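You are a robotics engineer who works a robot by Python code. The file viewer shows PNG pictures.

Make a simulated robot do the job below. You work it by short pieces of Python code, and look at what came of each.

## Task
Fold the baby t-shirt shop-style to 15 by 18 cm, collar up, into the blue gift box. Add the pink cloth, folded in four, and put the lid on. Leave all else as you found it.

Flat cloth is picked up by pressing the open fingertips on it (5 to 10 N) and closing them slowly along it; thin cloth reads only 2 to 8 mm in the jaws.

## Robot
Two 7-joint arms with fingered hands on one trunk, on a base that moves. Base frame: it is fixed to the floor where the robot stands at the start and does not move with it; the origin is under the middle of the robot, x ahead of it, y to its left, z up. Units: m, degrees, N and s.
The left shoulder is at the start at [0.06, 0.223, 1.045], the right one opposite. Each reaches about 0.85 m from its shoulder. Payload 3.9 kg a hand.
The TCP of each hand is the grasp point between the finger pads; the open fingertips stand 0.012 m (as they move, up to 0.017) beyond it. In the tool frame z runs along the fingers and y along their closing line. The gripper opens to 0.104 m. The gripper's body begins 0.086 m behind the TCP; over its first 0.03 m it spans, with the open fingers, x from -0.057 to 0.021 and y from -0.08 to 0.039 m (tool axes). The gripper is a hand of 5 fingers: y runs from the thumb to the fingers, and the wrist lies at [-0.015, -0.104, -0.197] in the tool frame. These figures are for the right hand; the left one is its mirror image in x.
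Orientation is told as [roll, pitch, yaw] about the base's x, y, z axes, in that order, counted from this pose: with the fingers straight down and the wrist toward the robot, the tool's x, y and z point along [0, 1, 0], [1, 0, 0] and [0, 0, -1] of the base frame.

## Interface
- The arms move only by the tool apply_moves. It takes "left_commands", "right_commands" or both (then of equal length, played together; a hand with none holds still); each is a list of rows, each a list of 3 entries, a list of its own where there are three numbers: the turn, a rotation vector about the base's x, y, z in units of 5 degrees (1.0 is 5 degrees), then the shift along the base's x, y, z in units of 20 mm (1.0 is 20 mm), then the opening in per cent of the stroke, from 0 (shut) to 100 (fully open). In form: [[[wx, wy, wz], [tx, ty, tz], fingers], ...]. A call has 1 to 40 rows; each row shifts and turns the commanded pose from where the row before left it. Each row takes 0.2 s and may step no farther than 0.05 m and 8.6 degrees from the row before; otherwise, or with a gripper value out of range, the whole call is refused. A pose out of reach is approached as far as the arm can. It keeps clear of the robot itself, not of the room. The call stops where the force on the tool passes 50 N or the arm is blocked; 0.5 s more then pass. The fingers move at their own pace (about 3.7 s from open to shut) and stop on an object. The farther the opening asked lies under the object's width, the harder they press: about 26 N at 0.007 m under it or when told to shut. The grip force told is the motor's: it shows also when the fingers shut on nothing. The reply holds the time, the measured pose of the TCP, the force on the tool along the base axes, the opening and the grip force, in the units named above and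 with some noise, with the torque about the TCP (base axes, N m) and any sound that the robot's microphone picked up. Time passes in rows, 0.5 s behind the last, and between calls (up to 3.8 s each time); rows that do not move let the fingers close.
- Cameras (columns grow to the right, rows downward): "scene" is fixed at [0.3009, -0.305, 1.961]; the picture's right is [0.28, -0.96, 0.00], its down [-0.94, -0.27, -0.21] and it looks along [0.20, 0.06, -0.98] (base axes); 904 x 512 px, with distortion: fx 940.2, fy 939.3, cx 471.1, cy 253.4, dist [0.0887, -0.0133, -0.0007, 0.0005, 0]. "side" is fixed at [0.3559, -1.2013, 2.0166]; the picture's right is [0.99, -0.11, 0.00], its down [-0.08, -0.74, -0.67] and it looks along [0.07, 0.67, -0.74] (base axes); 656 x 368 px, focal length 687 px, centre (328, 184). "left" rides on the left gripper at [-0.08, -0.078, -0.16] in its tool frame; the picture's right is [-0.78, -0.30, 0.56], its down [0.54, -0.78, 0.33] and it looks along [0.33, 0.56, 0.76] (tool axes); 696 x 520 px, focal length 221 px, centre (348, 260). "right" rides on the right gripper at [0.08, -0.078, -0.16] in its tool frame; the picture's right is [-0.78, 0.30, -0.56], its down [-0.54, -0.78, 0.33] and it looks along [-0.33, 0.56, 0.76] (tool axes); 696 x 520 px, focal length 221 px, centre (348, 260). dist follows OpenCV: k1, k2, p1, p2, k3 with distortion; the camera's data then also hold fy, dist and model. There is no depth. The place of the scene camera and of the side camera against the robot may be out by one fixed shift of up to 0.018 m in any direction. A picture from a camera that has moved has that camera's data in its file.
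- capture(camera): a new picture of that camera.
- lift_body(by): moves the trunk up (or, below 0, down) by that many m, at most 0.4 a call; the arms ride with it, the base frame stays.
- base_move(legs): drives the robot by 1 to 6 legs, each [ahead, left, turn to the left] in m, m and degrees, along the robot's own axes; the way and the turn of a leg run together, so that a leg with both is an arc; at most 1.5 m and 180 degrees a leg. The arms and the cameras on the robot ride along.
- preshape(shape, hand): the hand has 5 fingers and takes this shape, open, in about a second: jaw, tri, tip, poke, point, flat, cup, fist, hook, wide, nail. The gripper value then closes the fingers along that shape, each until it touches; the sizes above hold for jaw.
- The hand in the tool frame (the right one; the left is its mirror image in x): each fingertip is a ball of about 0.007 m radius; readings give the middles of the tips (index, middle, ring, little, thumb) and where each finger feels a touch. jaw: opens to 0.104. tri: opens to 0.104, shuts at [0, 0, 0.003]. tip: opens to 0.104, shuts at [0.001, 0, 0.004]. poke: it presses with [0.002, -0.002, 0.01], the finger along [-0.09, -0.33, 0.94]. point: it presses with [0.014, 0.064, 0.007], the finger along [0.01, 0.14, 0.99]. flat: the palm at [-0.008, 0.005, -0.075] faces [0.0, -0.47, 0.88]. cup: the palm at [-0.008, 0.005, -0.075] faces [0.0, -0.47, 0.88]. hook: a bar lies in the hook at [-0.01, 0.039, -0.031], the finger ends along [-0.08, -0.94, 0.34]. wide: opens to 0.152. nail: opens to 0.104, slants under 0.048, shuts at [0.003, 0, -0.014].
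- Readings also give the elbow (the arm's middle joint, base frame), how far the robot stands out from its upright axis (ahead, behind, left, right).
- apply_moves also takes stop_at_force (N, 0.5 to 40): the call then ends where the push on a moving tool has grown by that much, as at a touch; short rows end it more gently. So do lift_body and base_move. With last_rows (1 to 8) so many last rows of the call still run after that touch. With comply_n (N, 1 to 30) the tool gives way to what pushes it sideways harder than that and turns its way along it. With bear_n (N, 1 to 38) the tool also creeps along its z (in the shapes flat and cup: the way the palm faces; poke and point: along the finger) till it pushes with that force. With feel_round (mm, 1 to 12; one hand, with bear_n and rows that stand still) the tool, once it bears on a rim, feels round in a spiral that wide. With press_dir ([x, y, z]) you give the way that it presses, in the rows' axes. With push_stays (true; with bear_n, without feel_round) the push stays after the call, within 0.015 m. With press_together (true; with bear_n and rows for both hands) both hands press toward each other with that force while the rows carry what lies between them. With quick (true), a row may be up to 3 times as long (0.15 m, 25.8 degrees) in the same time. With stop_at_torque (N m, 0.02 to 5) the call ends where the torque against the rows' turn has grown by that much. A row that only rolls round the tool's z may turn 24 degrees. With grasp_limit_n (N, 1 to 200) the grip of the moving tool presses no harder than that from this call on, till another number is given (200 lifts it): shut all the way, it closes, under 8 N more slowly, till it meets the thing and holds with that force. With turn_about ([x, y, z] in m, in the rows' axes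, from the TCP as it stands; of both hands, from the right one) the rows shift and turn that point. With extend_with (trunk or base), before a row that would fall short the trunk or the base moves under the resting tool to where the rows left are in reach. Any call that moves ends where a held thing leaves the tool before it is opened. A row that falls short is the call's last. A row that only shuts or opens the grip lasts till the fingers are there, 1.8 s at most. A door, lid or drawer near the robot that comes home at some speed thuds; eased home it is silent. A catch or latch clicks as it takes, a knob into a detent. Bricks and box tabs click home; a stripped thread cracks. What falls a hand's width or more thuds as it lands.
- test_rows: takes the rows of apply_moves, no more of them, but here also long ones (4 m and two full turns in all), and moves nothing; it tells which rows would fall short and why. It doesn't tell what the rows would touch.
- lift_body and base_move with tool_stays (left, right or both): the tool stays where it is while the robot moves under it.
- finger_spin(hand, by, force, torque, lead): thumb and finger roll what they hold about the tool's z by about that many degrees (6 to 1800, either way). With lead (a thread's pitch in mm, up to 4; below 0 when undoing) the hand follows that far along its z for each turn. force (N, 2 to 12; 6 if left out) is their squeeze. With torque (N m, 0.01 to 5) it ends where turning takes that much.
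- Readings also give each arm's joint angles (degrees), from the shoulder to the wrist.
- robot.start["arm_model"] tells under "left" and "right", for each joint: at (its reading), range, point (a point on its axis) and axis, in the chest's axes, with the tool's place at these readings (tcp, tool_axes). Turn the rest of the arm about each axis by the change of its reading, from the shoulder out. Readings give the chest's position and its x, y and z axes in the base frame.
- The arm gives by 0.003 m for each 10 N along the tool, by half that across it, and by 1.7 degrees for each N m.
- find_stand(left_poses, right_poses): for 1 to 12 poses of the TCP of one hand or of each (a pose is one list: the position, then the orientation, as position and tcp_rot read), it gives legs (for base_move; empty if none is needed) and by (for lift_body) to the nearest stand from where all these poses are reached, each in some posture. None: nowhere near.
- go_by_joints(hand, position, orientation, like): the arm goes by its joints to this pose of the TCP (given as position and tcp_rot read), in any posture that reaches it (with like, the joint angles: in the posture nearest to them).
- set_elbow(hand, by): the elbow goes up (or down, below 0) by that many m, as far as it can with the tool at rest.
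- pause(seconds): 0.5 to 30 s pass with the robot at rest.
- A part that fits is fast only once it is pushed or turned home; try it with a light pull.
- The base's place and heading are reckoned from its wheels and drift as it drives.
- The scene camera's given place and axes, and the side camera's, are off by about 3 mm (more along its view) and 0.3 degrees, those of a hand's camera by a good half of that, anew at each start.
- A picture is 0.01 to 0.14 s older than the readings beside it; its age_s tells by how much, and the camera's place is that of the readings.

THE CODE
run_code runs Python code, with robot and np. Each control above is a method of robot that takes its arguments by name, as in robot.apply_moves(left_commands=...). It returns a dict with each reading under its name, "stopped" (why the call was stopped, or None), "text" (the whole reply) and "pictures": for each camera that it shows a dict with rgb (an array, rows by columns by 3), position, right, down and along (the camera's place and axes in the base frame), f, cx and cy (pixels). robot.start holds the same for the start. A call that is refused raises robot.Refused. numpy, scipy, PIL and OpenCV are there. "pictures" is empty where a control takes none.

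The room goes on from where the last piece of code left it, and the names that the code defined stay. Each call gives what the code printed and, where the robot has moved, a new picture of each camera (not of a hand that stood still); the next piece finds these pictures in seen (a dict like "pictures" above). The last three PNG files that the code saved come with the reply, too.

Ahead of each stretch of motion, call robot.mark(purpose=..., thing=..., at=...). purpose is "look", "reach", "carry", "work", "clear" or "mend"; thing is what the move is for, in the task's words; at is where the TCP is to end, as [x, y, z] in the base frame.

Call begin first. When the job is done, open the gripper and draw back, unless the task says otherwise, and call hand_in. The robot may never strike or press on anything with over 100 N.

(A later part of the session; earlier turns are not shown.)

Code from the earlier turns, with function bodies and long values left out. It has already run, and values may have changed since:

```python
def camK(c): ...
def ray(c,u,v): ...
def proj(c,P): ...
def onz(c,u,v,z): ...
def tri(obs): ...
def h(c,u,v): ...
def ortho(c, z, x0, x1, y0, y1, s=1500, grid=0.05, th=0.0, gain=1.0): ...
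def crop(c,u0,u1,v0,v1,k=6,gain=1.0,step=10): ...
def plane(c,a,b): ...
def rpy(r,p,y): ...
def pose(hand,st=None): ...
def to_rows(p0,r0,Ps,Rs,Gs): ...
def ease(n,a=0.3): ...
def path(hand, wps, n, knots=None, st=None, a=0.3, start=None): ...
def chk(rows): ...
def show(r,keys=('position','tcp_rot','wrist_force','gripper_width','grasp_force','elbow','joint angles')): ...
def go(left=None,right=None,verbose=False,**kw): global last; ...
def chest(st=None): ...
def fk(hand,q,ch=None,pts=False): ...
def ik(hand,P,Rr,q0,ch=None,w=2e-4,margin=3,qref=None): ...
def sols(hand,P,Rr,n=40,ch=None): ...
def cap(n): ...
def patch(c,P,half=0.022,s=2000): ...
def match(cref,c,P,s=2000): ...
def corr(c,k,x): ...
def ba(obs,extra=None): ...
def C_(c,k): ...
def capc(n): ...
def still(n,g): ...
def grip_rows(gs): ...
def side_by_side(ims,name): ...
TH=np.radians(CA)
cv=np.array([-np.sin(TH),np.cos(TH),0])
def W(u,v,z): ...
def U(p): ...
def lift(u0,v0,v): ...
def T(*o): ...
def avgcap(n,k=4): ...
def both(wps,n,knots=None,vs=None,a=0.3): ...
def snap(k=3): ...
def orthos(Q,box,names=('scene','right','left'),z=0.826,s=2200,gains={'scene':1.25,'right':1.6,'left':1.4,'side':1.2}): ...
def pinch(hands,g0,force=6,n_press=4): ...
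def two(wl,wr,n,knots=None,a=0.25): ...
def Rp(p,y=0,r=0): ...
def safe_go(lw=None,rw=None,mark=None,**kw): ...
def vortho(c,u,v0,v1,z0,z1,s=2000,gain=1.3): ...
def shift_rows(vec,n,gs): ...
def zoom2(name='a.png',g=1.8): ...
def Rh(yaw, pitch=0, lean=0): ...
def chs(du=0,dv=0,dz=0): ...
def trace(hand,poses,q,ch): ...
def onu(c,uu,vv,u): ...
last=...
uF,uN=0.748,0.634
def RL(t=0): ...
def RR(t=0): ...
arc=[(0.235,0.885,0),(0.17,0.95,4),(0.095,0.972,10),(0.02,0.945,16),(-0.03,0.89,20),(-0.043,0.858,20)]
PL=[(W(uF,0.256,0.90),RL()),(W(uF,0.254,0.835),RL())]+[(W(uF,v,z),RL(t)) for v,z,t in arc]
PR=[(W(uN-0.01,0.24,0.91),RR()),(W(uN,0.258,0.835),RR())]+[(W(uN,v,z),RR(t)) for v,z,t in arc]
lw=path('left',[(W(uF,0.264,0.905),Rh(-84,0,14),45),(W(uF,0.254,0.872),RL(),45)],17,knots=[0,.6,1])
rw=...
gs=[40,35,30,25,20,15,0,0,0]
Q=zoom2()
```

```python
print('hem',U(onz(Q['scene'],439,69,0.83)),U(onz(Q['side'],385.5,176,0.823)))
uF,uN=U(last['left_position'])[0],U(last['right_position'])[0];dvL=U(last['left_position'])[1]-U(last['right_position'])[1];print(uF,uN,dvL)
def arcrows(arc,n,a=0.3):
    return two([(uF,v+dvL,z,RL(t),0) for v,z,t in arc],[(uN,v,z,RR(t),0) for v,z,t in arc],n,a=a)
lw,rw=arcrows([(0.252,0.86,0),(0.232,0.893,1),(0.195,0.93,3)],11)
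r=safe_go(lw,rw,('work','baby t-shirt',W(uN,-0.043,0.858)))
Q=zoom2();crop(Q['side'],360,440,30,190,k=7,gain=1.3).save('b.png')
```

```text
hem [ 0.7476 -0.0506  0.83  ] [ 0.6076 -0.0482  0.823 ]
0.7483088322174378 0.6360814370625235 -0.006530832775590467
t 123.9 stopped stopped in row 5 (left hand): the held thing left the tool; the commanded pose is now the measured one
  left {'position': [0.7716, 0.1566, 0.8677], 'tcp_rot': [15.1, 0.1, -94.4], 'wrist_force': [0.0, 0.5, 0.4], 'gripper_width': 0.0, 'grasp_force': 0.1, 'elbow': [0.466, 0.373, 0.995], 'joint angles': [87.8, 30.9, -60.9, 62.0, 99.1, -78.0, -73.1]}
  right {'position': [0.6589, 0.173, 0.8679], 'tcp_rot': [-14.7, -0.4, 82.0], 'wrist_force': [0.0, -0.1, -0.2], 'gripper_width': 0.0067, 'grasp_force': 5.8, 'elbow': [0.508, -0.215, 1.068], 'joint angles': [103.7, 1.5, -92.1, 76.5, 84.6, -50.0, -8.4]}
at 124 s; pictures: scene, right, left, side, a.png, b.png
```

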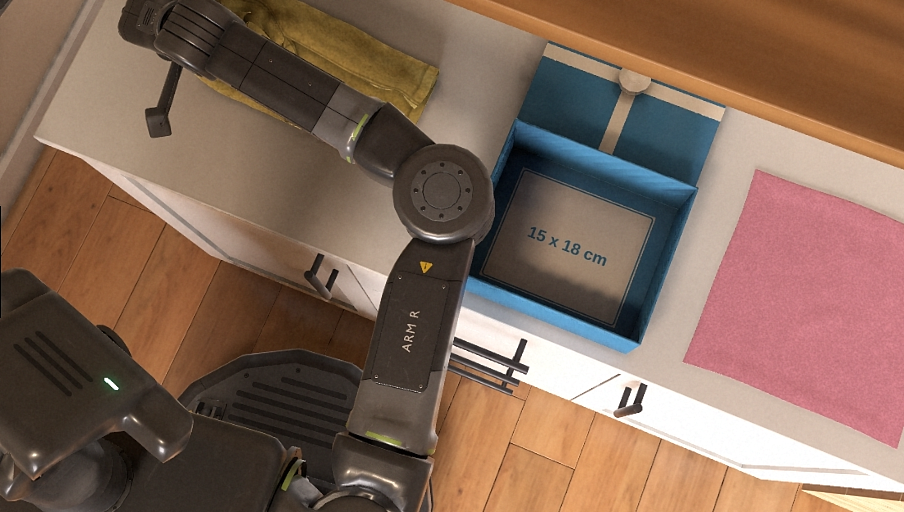

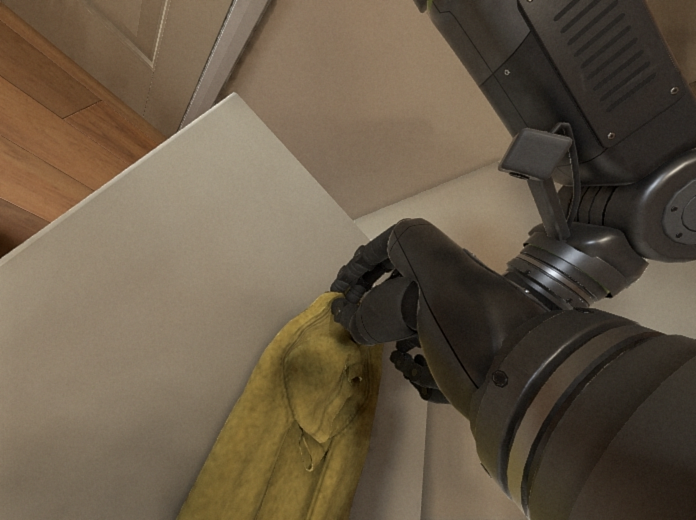

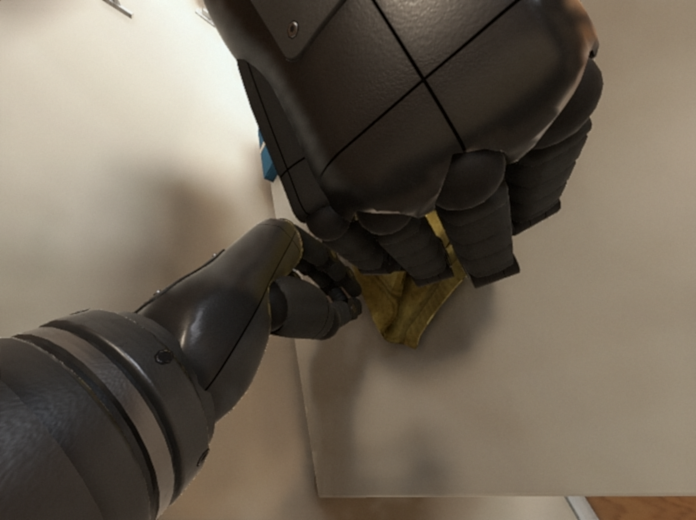

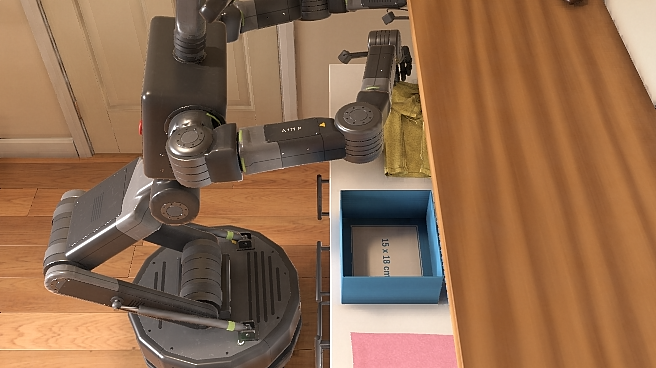

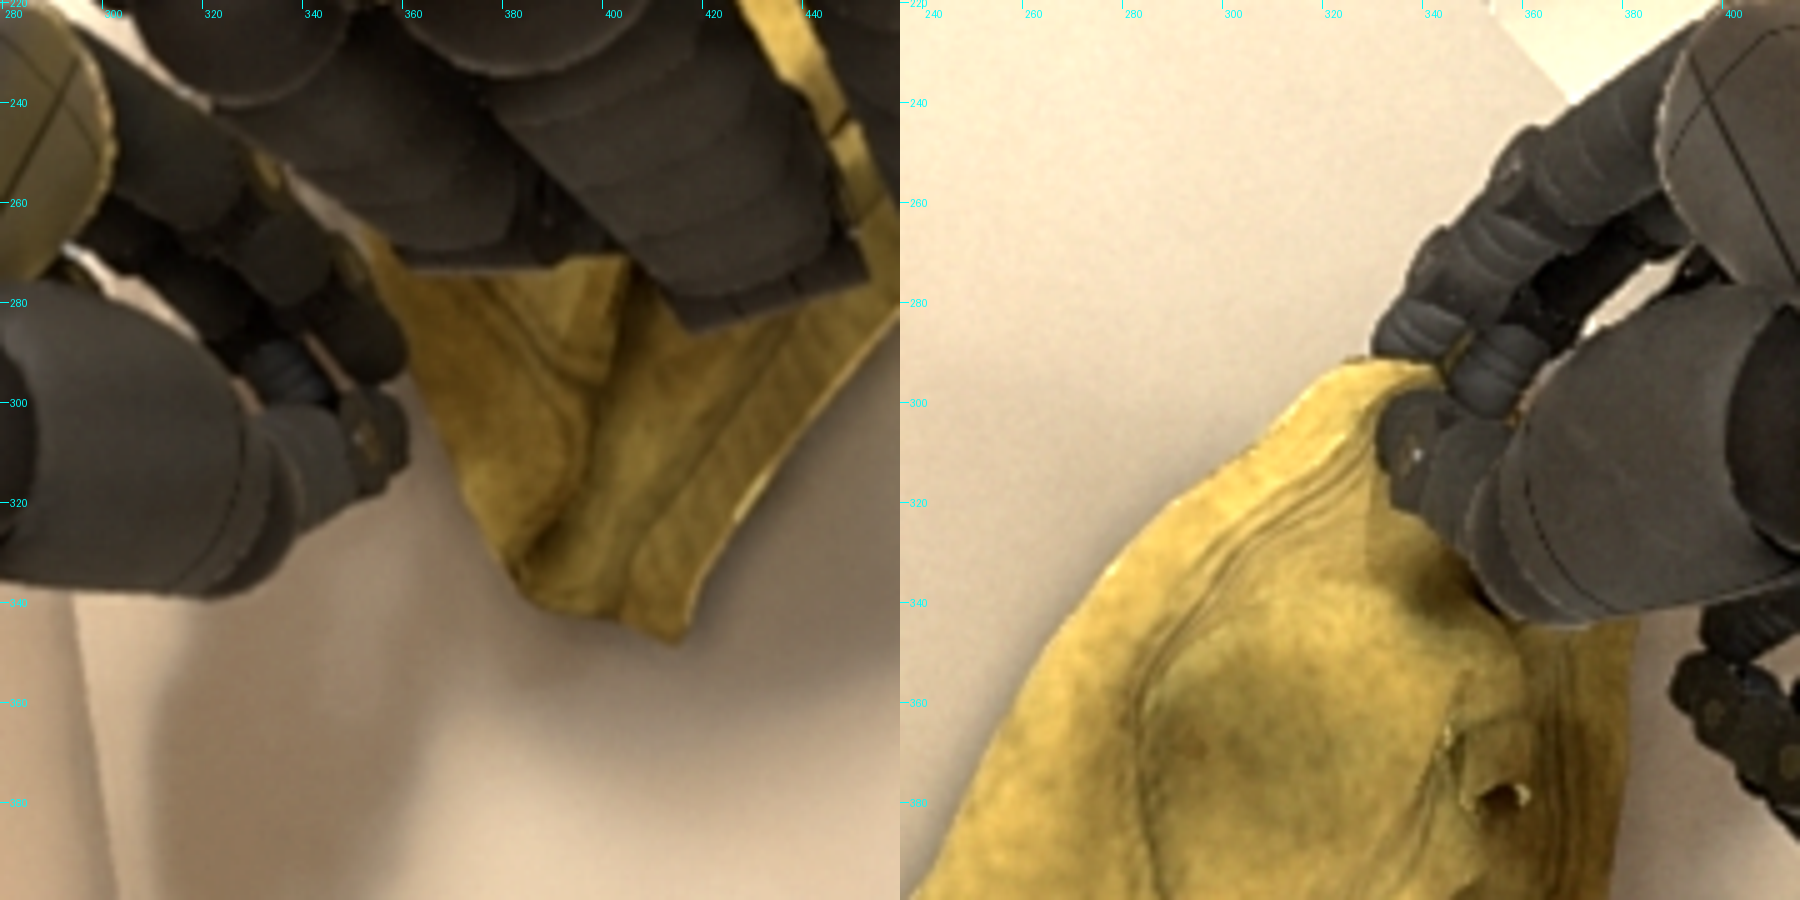

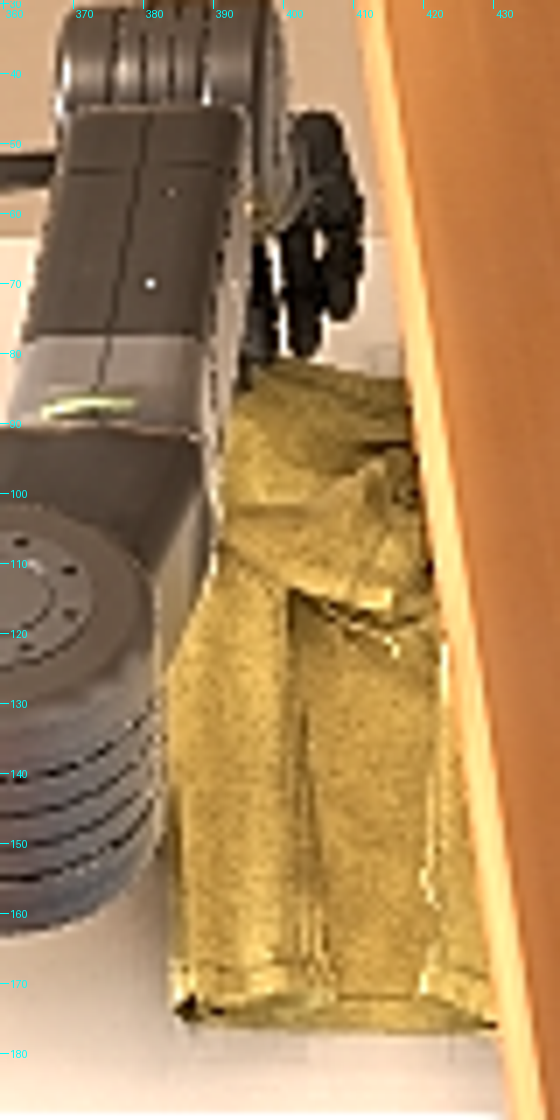

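```python
ortho(Q['left'],0.825,0.68,0.82,0.18,0.34,s=5000,th=TH,grid=0.02,gain=2.0).save('a.png')
print(U(last['left_position']),U(last['right_position']),last['right_fingertips'])
```

```text
[0.7493 0.2416 0.8677] [0.6355 0.2454 0.8679] [[0.0055, 0.0098, 0.0039], [-0.0108, 0.0105, 0.0035], [-0.028, 0.0054, -0.0002], [-0.0434, 0.0068, -0.0127], [-0.0007, -0.0047, 0.0011]]
at 124 s; pictures: a.png
```

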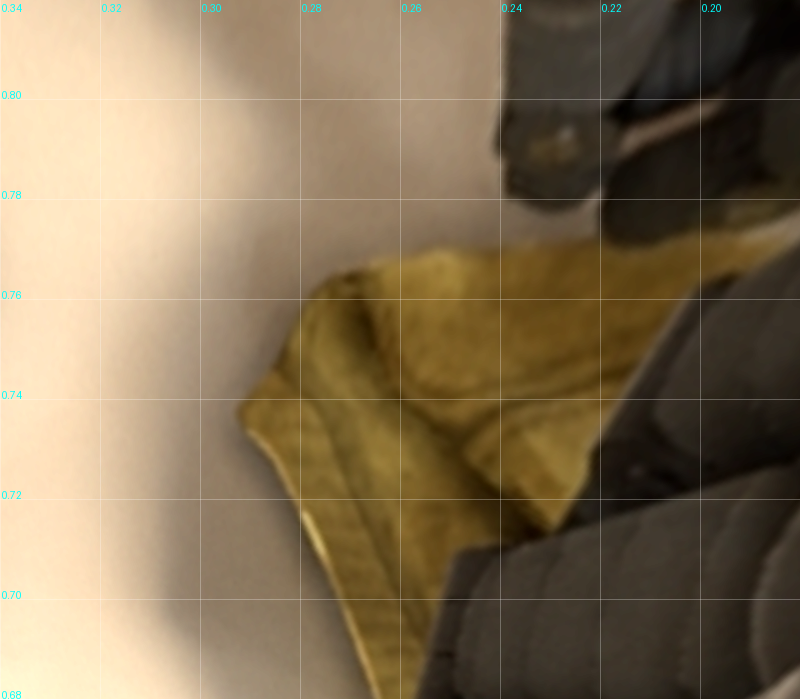

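```python
robot.mark(purpose='mend',thing='baby t-shirt',at=list(map(float,W(0.748,0.252,0.834))))
Rl=Rh(-88,-10,10)
r=go(left=path('left',[(W(0.747,0.266,0.866),Rh(-88,-7,11),35),(W(0.746,0.2725,0.856),Rl,41),(W(0.747,0.2725,0.843),Rl,41)],10,knots=[0,.5,.78,1]))
r=go(left=still(5,41)+shift_rows(-0.020*cv,7,[36,31,26,21,16,0,0])+still(3,0),bear_n=6,grasp_limit_n=14)
print(last['left_fingertips'],last['right_fingertips'])
Q=zoom2(g=2.3)
```

```text
t 126.2 stopped None
  left {'position': [0.7729, 0.1885, 0.8427], 'tcp_rot': [10.1, -10.1, -96.2], 'wrist_force': [0.0, 0.2, 0.2], 'gripper_width': 0.044, 'grasp_force': 0.0, 'elbow': [0.467, 0.366, 0.981], 'joint angles': [84.7, 29.3, -55.5, 46.8, 107.5, -84.8, -85.9]}
  right {'position': [0.6589, 0.1732, 0.8681], 'tcp_rot': [-14.7, -0.4, 82.0], 'wrist_force': [0.2, 0.1, 0.0], 'gripper_width': 0.0062, 'grasp_force': 6.1, 'elbow': [0.508, -0.215, 1.068], 'joint angles': [103.8, 1.5, -92.1, 76.6, 84.6, -50.0, -8.4]}
t 129.7 stopped None
  left {'position': [0.7733, 0.1652, 0.8325], 'tcp_rot': [10.3, -10.5, -96.2], 'wrist_force': [-0.6, 1.4, 6.8], 'gripper_width': 0.0111, 'grasp_force': 14.2, 'elbow': [0.47, 0.356, 0.972], 'joint angles': [83.3, 27.5, -55.2, 47.8, 106.5, -82.6, -84.8]}
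  right {'position': [0.6587, 0.1732, 0.868], 'tcp_rot': [-14.7, -0.4, 82.0], 'wrist_force': [0.4, 0.1, -0.1], 'gripper_width': 0.0062, 'grasp_force': 6.2, 'elbow': [0.508, -0.215, 1.068], 'joint angles': [103.7, 1.5, -92.1, 76.4, 84.7, -50.0, -8.6]}
[[-0.0059, 0.0101, 0.003], [0.0114, 0.0101, 0.0023], [0.0277, 0.0074, -0.0009], [0.0432, 0.01, -0.0128], [-0.0009, -0.0055, -0.0002]] [[0.0055, 0.0098, 0.0039], [-0.0113, 0.0085, 0.0026], [-0.028, 0.0054, -0.0002], [-0.0434, 0.0068, -0.0127], [-0.0007, -0.0047, 0.0011]]
at 130 s; pictures: scene, left, side, a.png
```

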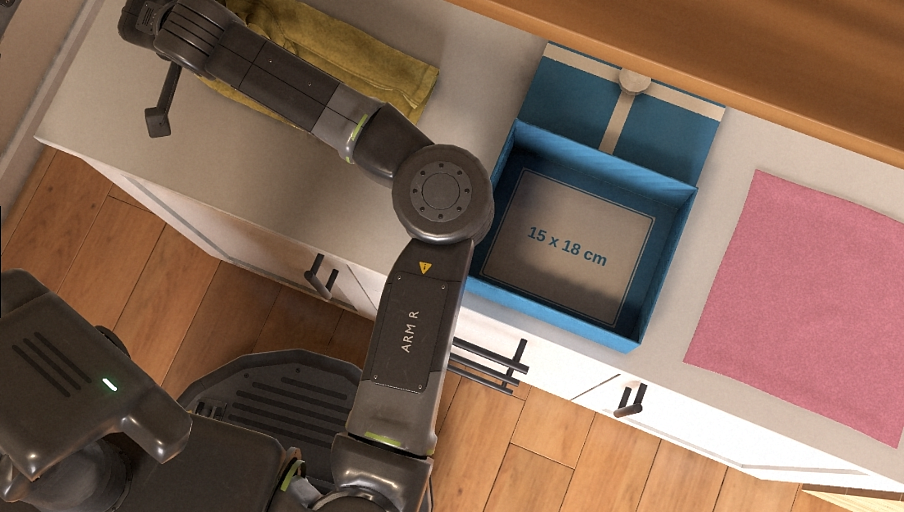

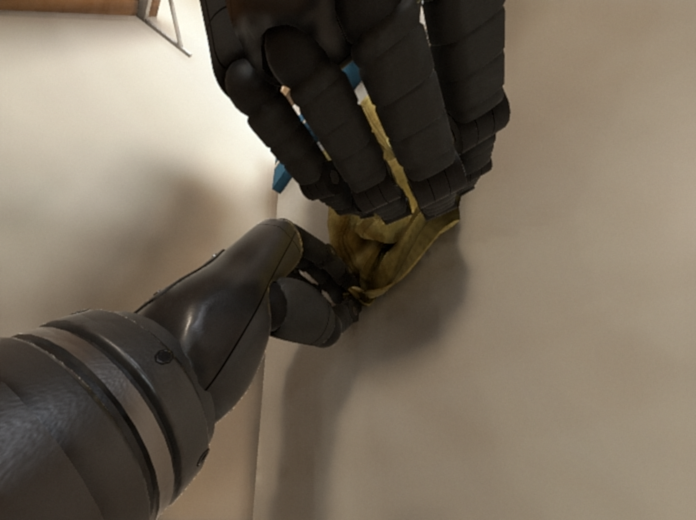

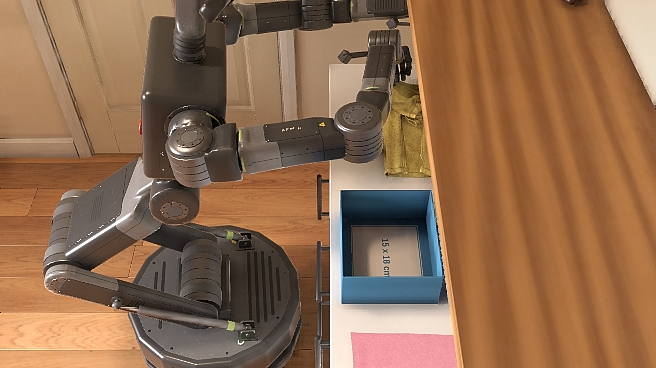

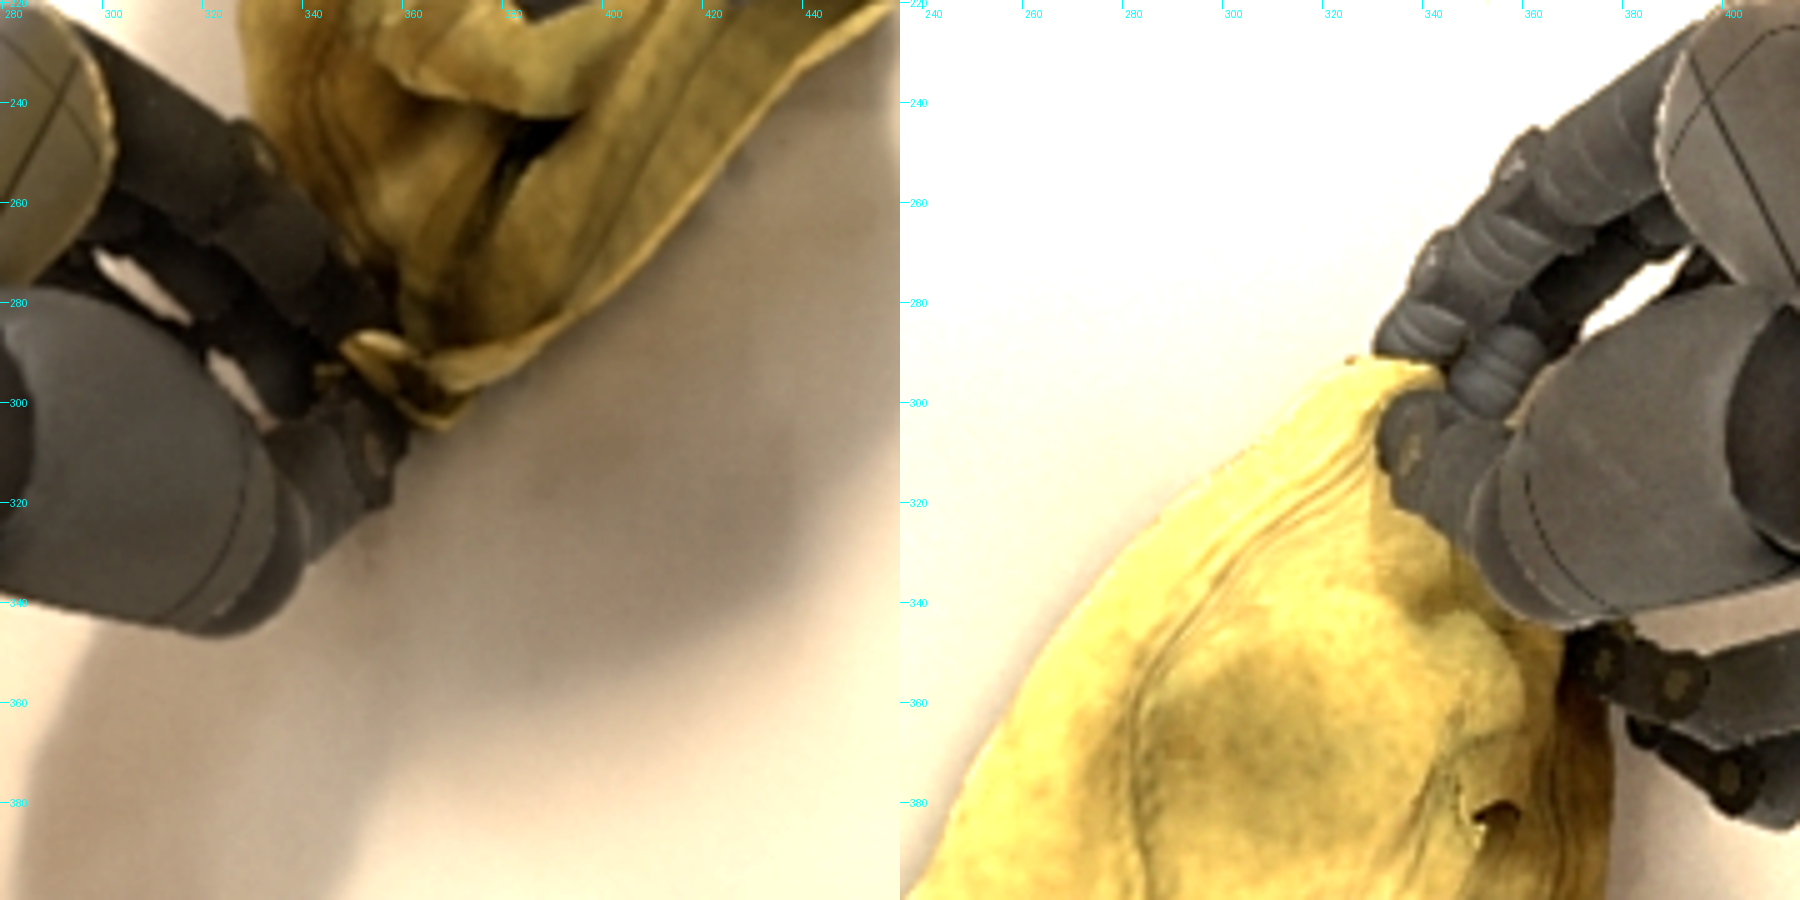

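```python
uF,uN=0.750,0.6355
wl=[(uF,0.238,0.868,Rh(-88,-8,11),0),(uF,0.205,0.913,Rh(-88,-5,12),0),(uF,0.16,0.948,Rh(-88,-1,13),0),(uF,0.095,0.964,Rh(-88,5,13),0),(uF-0.002,0.025,0.94,Rh(-88,11,13),0),(uF-0.003,-0.018,0.895,Rh(-88,14,13),0)]
wr=[(uN,0.241,0.876,RR(1),0),(uN,0.21,0.919,RR(3),0),(uN,0.163,0.955,RR(6),0),(uN,0.095,0.972,RR(11),0),(uN-0.002,0.02,0.946,RR(17),0),(uN-0.003,-0.025,0.898,RR(20),0)]
lw,rw=two(wl,wr,27,a=0.22);print(chk(lw),chk(rw))
r=safe_go(lw,rw,('work','baby t-shirt',W(uN,-0.043,0.858)),grasp_limit_n=14)
Q=snap();orthos(Q,(0.55,0.83,-0.14,0.2),s=2600,z=0.828,names=('scene','right'));crop(Q['side'],350,440,80,195,k=8,gain=1.3).save('b.png')
```

```text
(np.float64(0.0172), np.float64(1.5)) (np.float64(0.0182), np.float64(1.38))
t 136.3 stopped None
  left {'position': [0.7406, -0.1, 0.8912], 'tcp_rot': [13.3, 13.5, -91.2], 'wrist_force': [-0.4, 0.1, 0.5], 'gripper_width': 0.0065, 'grasp_force': 13.7, 'elbow': [0.506, 0.181, 1.071], 'joint angles': [103.7, -3.4, -83.5, 48.1, 95.6, -71.6, -46.2]}
  right {'position': [0.6261, -0.0947, 0.8974], 'tcp_rot': [-15.7, -19.8, 87.1], 'wrist_force': [-0.4, 0.5, 0.4], 'gripper_width': 0.0062, 'grasp_force': 6.2, 'elbow': [0.381, -0.484, 1.007], 'joint angles': [87.3, 55.0, -73.9, 109.6, 109.1, -43.1, -45.8]}
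at 137 s; pictures: scene, right, left, side, o_scene.png, o_right.png, b.png
```

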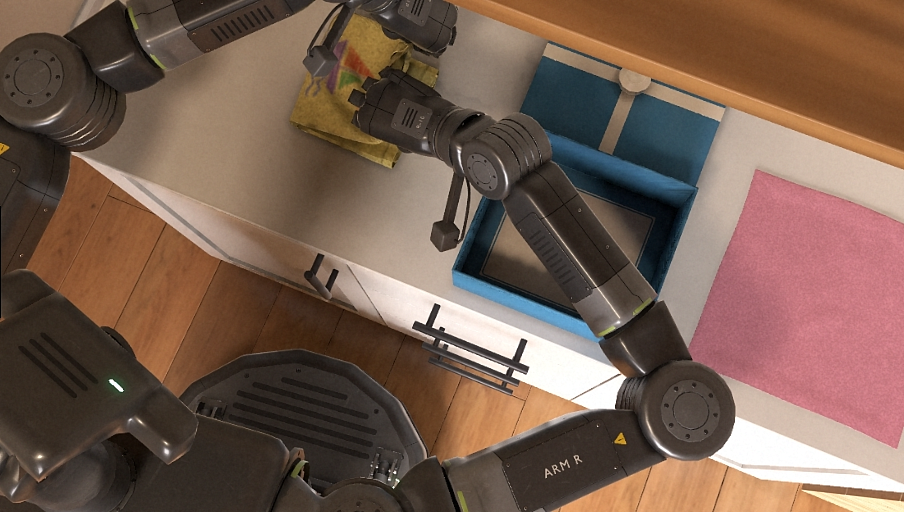

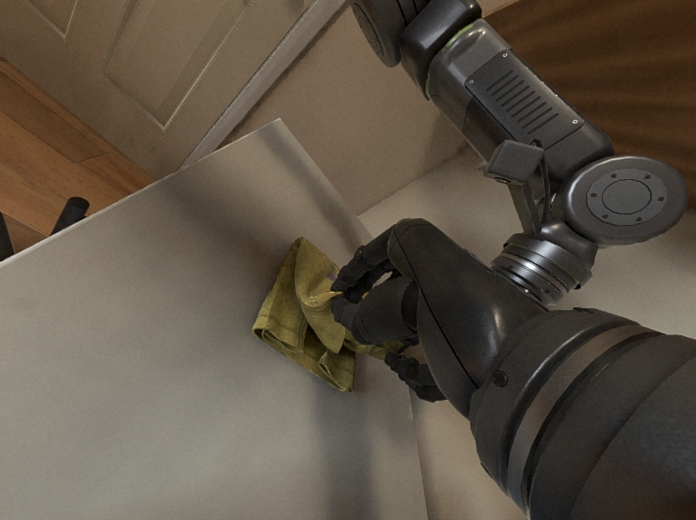

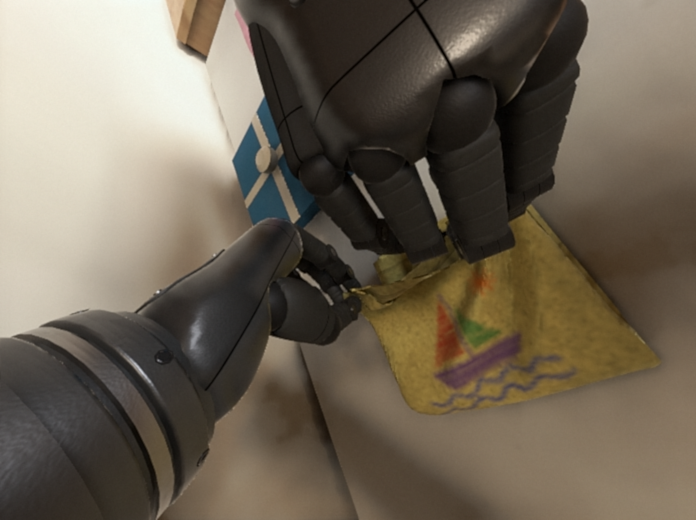

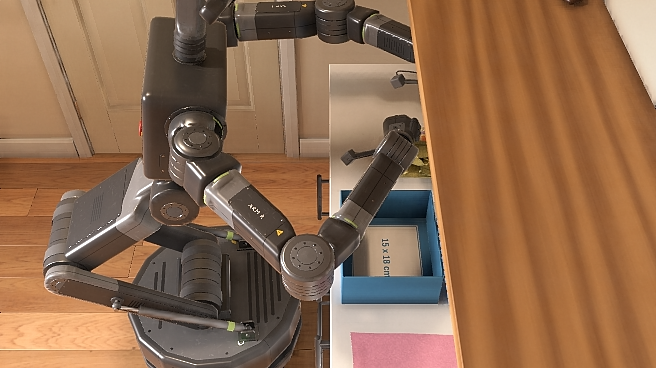

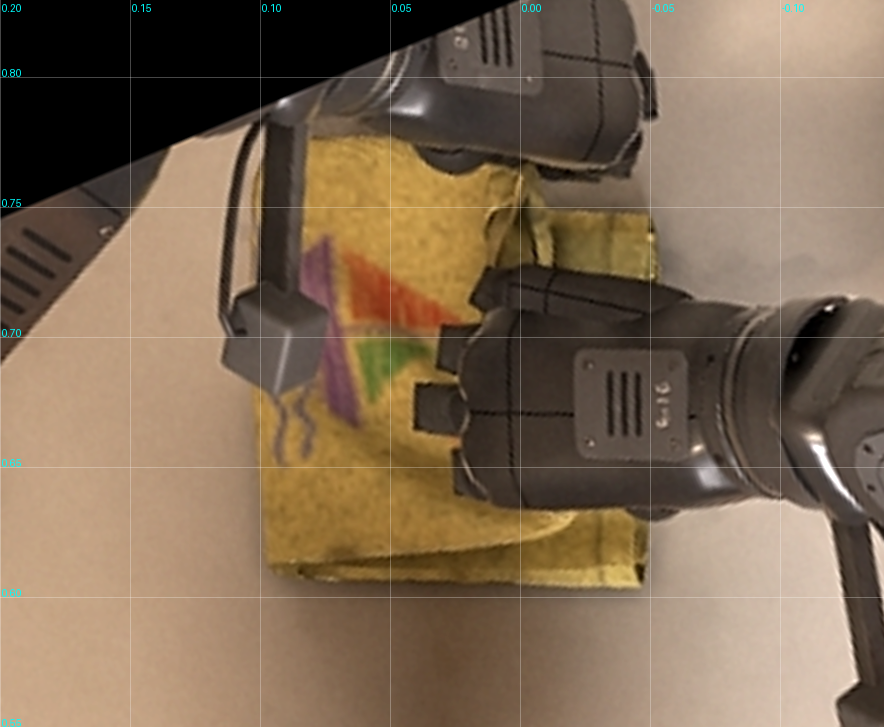

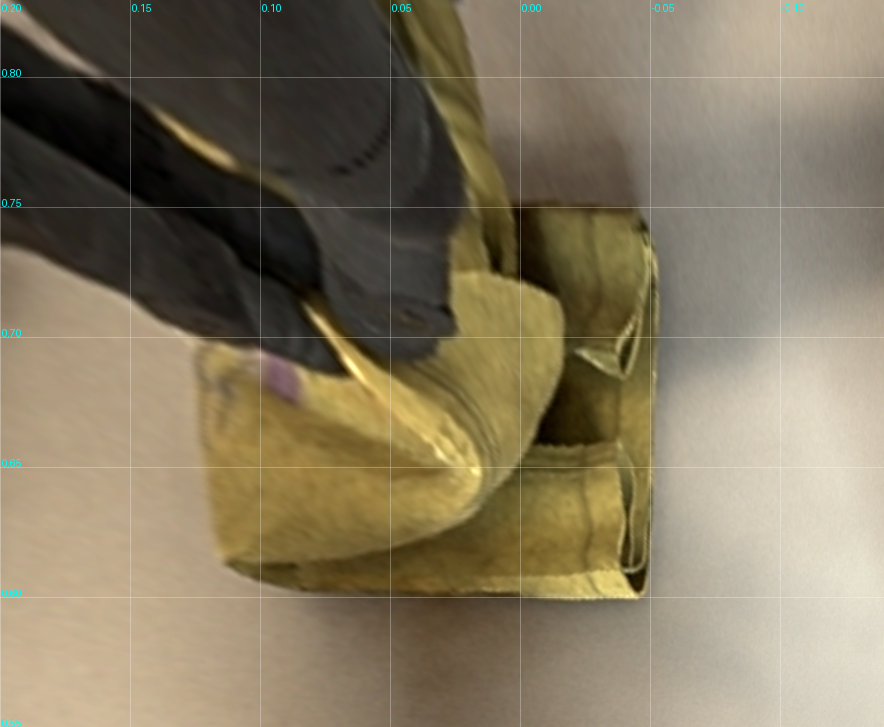

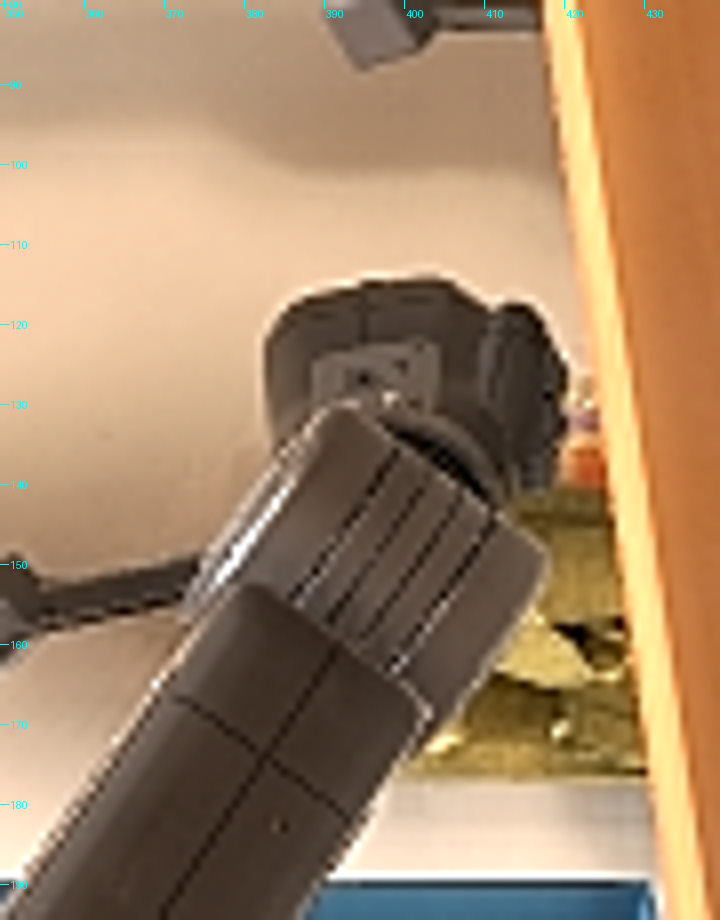

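```python
wl=[(0.740,-0.036,0.872,Rh(-89,13,13),0),(0.736,-0.044,0.853,Rh(-90,12,13),0)]
wr=[(0.625,-0.042,0.874,Rh(87,-14,15),0),(0.621,-0.049,0.853,Rh(86,-10,15),0)]
lw,rw=two(wl,wr,8,a=0.35)
r=safe_go(lw,rw)
Q=snap();orthos(Q,(0.55,0.83,-0.14,0.2),s=2600,z=0.838,names=('scene','right','left'))
```

```text
t 139.3 stopped None
  left {'position': [0.7261, -0.1267, 0.8539], 'tcp_rot': [13.3, 11.6, -93.6], 'wrist_force': [-0.7, 0.3, 0.7], 'gripper_width': 0.0065, 'grasp_force': 13.9, 'elbow': [0.506, 0.174, 1.047], 'joint angles': [99.5, -4.5, -84.0, 50.4, 93.8, -67.3, -45.9]}
  right {'position': [0.6112, -0.118, 0.854], 'tcp_rot': [-15.3, -10.9, 82.1], 'wrist_force': [0.1, 0.2, 0.6], 'gripper_width': 0.0062, 'grasp_force': 6.5, 'elbow': [0.371, -0.492, 1.016], 'joint angles': [89.8, 57.5, -81.2, 115.1, 95.1, -43.3, -33.1]}
at 139 s; pictures: scene, right, left, side, o_scene.png, o_right.png, o_left.png
```

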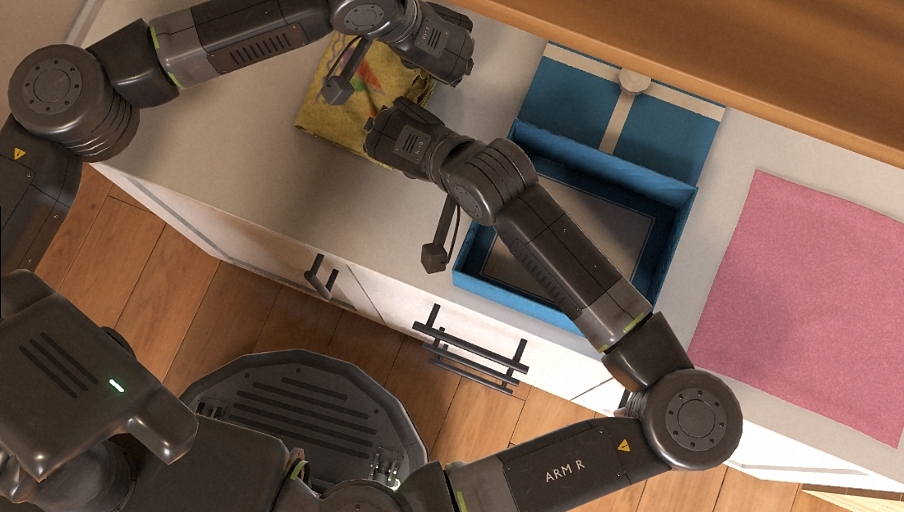

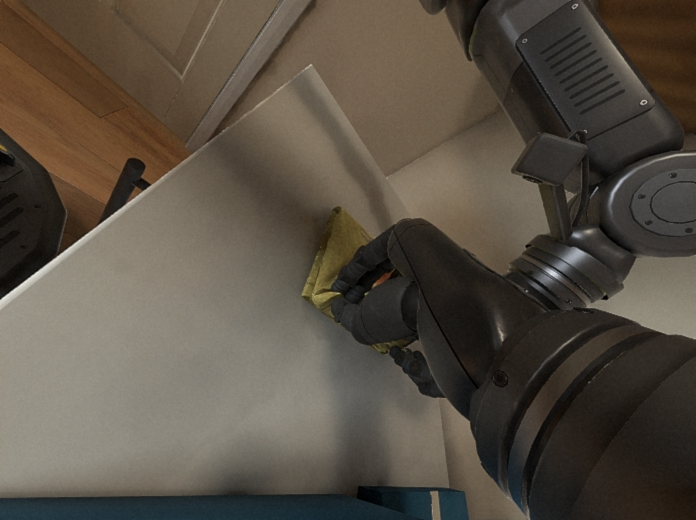

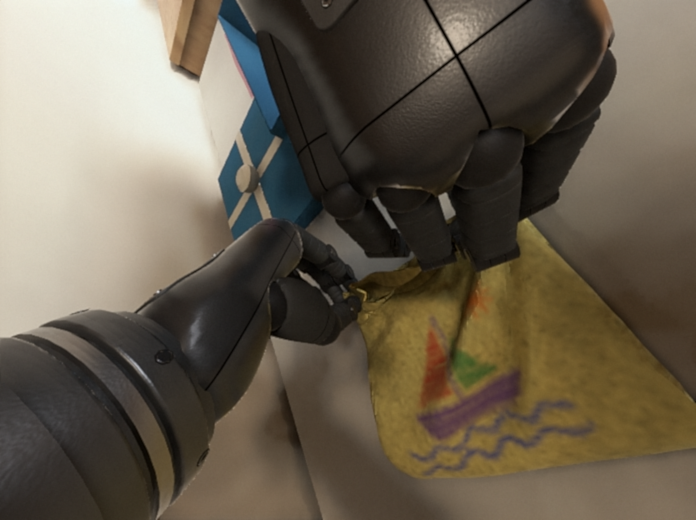

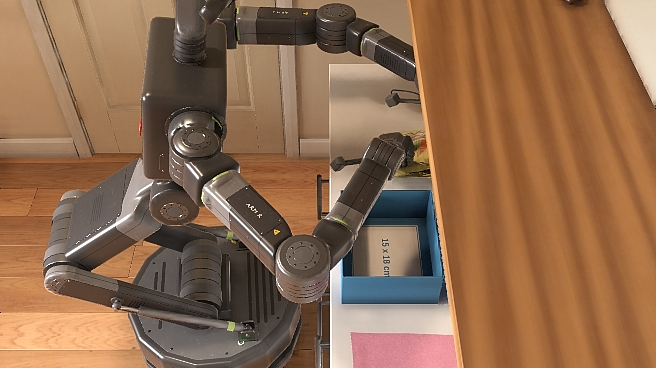

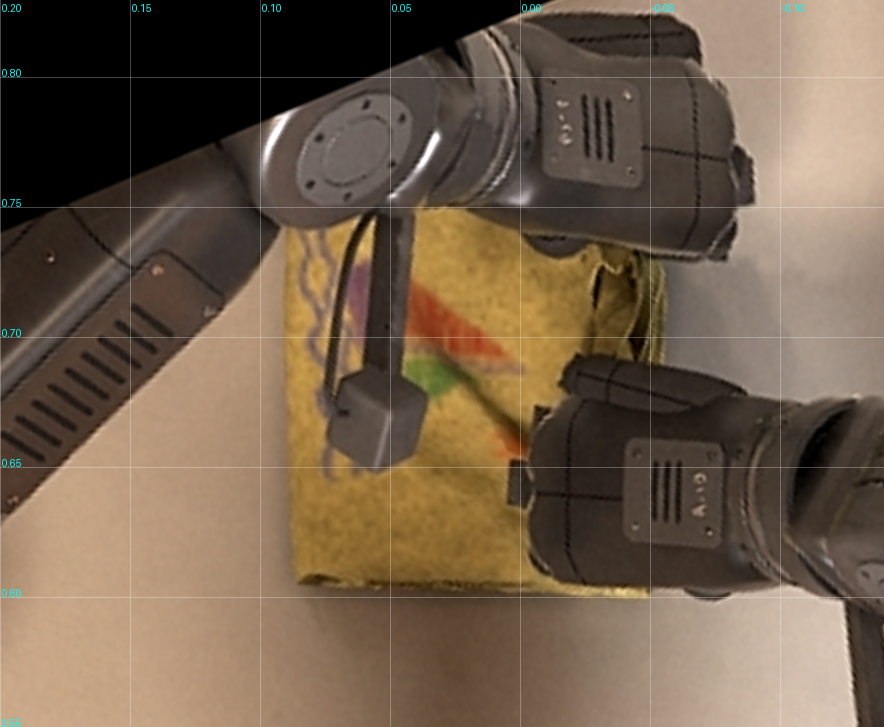

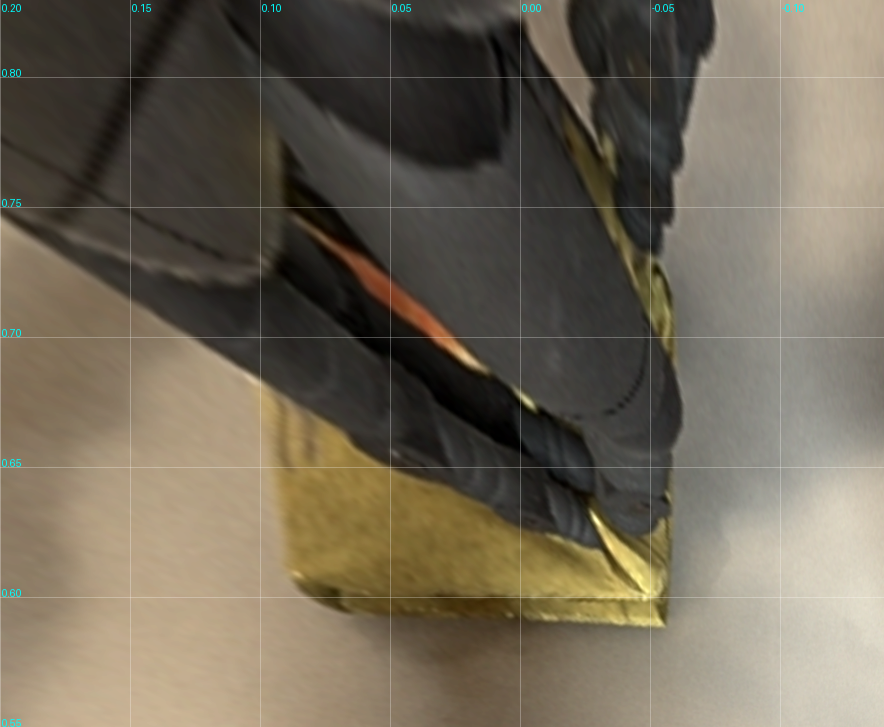

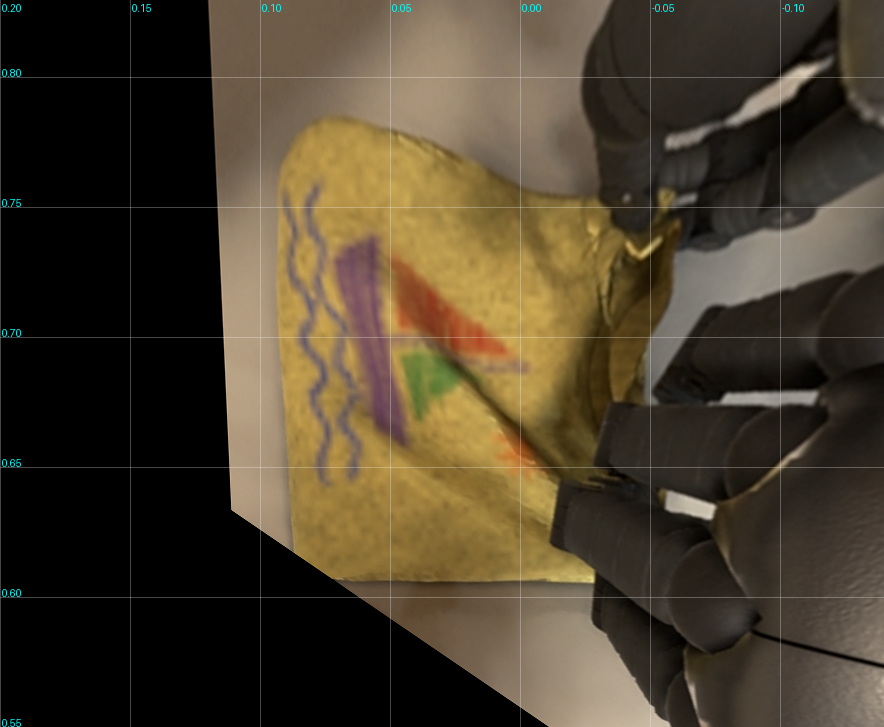

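```python
wl=[(0.736,-0.057,0.853,Rh(-90,6,13),24),(0.736,-0.078,0.853,Rh(-90,1,13),28),(0.736,-0.083,0.875,Rh(-90,0,13),30),(0.735,-0.07,0.92,Rh(-88,0,13),34)]
wr=[(0.621,-0.062,0.853,Rh(86,-5,15),24),(0.621,-0.081,0.853,Rh(86,0,15),28),(0.619,-0.086,0.875,Rh(86,0,15),30),(0.605,-0.08,0.92,Rh(86,0,15),34)]
lw,rw=two(wl,wr,16,knots=[0,.3,.52,.7,1],a=0.15)
# fingers lead: they are open before the stroke
for rows in(lw,rw):
    for i,g in enumerate([12,17,22,26,28]):rows[i][2]=float(g)
    for i in range(5,len(rows)):rows[i][2]=max(rows[i][2],28.)
r=safe_go(lw,rw,('clear','baby t-shirt',W(0.605,-0.08,0.92)))
if r:
    lw=path('left',[(W(0.71,0.06,0.96),Rh(-70,0,10),40),(W(0.60,0.25,0.99),Rh(-30,-5,3),40)],16)
    rw=path('right',[(W(0.605,-0.07,0.925),Rh(86,0,13),45),(W(0.645,0.03,0.93),Rh(87,0,5),65)],16,knots=[0,.45,1])
    r=safe_go(lw,rw,('reach','baby t-shirt',W(0.645,0.03,0.93)))
    Q=snap();orthos(Q,(0.55,0.83,-0.14,0.2),s=2600,z=0.84,names=('scene','right','left'))
```

```text
t 142.9 stopped None
  left {'position': [0.7228, -0.1508, 0.9191], 'tcp_rot': [12.8, -0.1, -94.8], 'wrist_force': [-0.3, 0.2, 0.5], 'gripper_width': 0.0354, 'grasp_force': 0.2, 'elbow': [0.506, 0.187, 1.074], 'joint angles': [104.2, -2.2, -82.8, 51.3, 106.1, -62.8, -48.4]}
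  right {'position': [0.5923, -0.1465, 0.9193], 'tcp_rot': [-15.1, -0.9, 79.9], 'wrist_force': [0.3, -0.1, 0.0], 'gripper_width': 0.0335, 'grasp_force': 0.0, 'elbow': [0.372, -0.493, 1.054], 'joint angles': [100.7, 57.8, -77.9, 117.9, 96.5, -60.6, -24.1]}
t 147.3 stopped None
  left {'position': [0.6238, 0.1809, 0.9904], 'tcp_rot': [1.6, -7.8, -36.3], 'wrist_force': [-0.1, 0.2, 0.3], 'gripper_width': 0.0413, 'grasp_force': 0.1, 'elbow': [0.343, 0.499, 1.104], 'joint angles': [118.8, 61.9, -88.3, 116.3, 88.8, -60.8, 22.4]}
  right {'position': [0.6444, -0.0429, 0.9299], 'tcp_rot': [-5.4, -0.2, 80.6], 'wrist_force': [0.1, -0.1, 0.2], 'gripper_width': 0.0683, 'grasp_force': 0.0, 'elbow': [0.46, -0.396, 1.069], 'joint angles': [103.6, 34.7, -80.6, 95.0, 102.5, -64.5, -22.5]}
at 147 s; pictures: scene, right, left, side, o_scene.png, o_right.png, o_left.png
```

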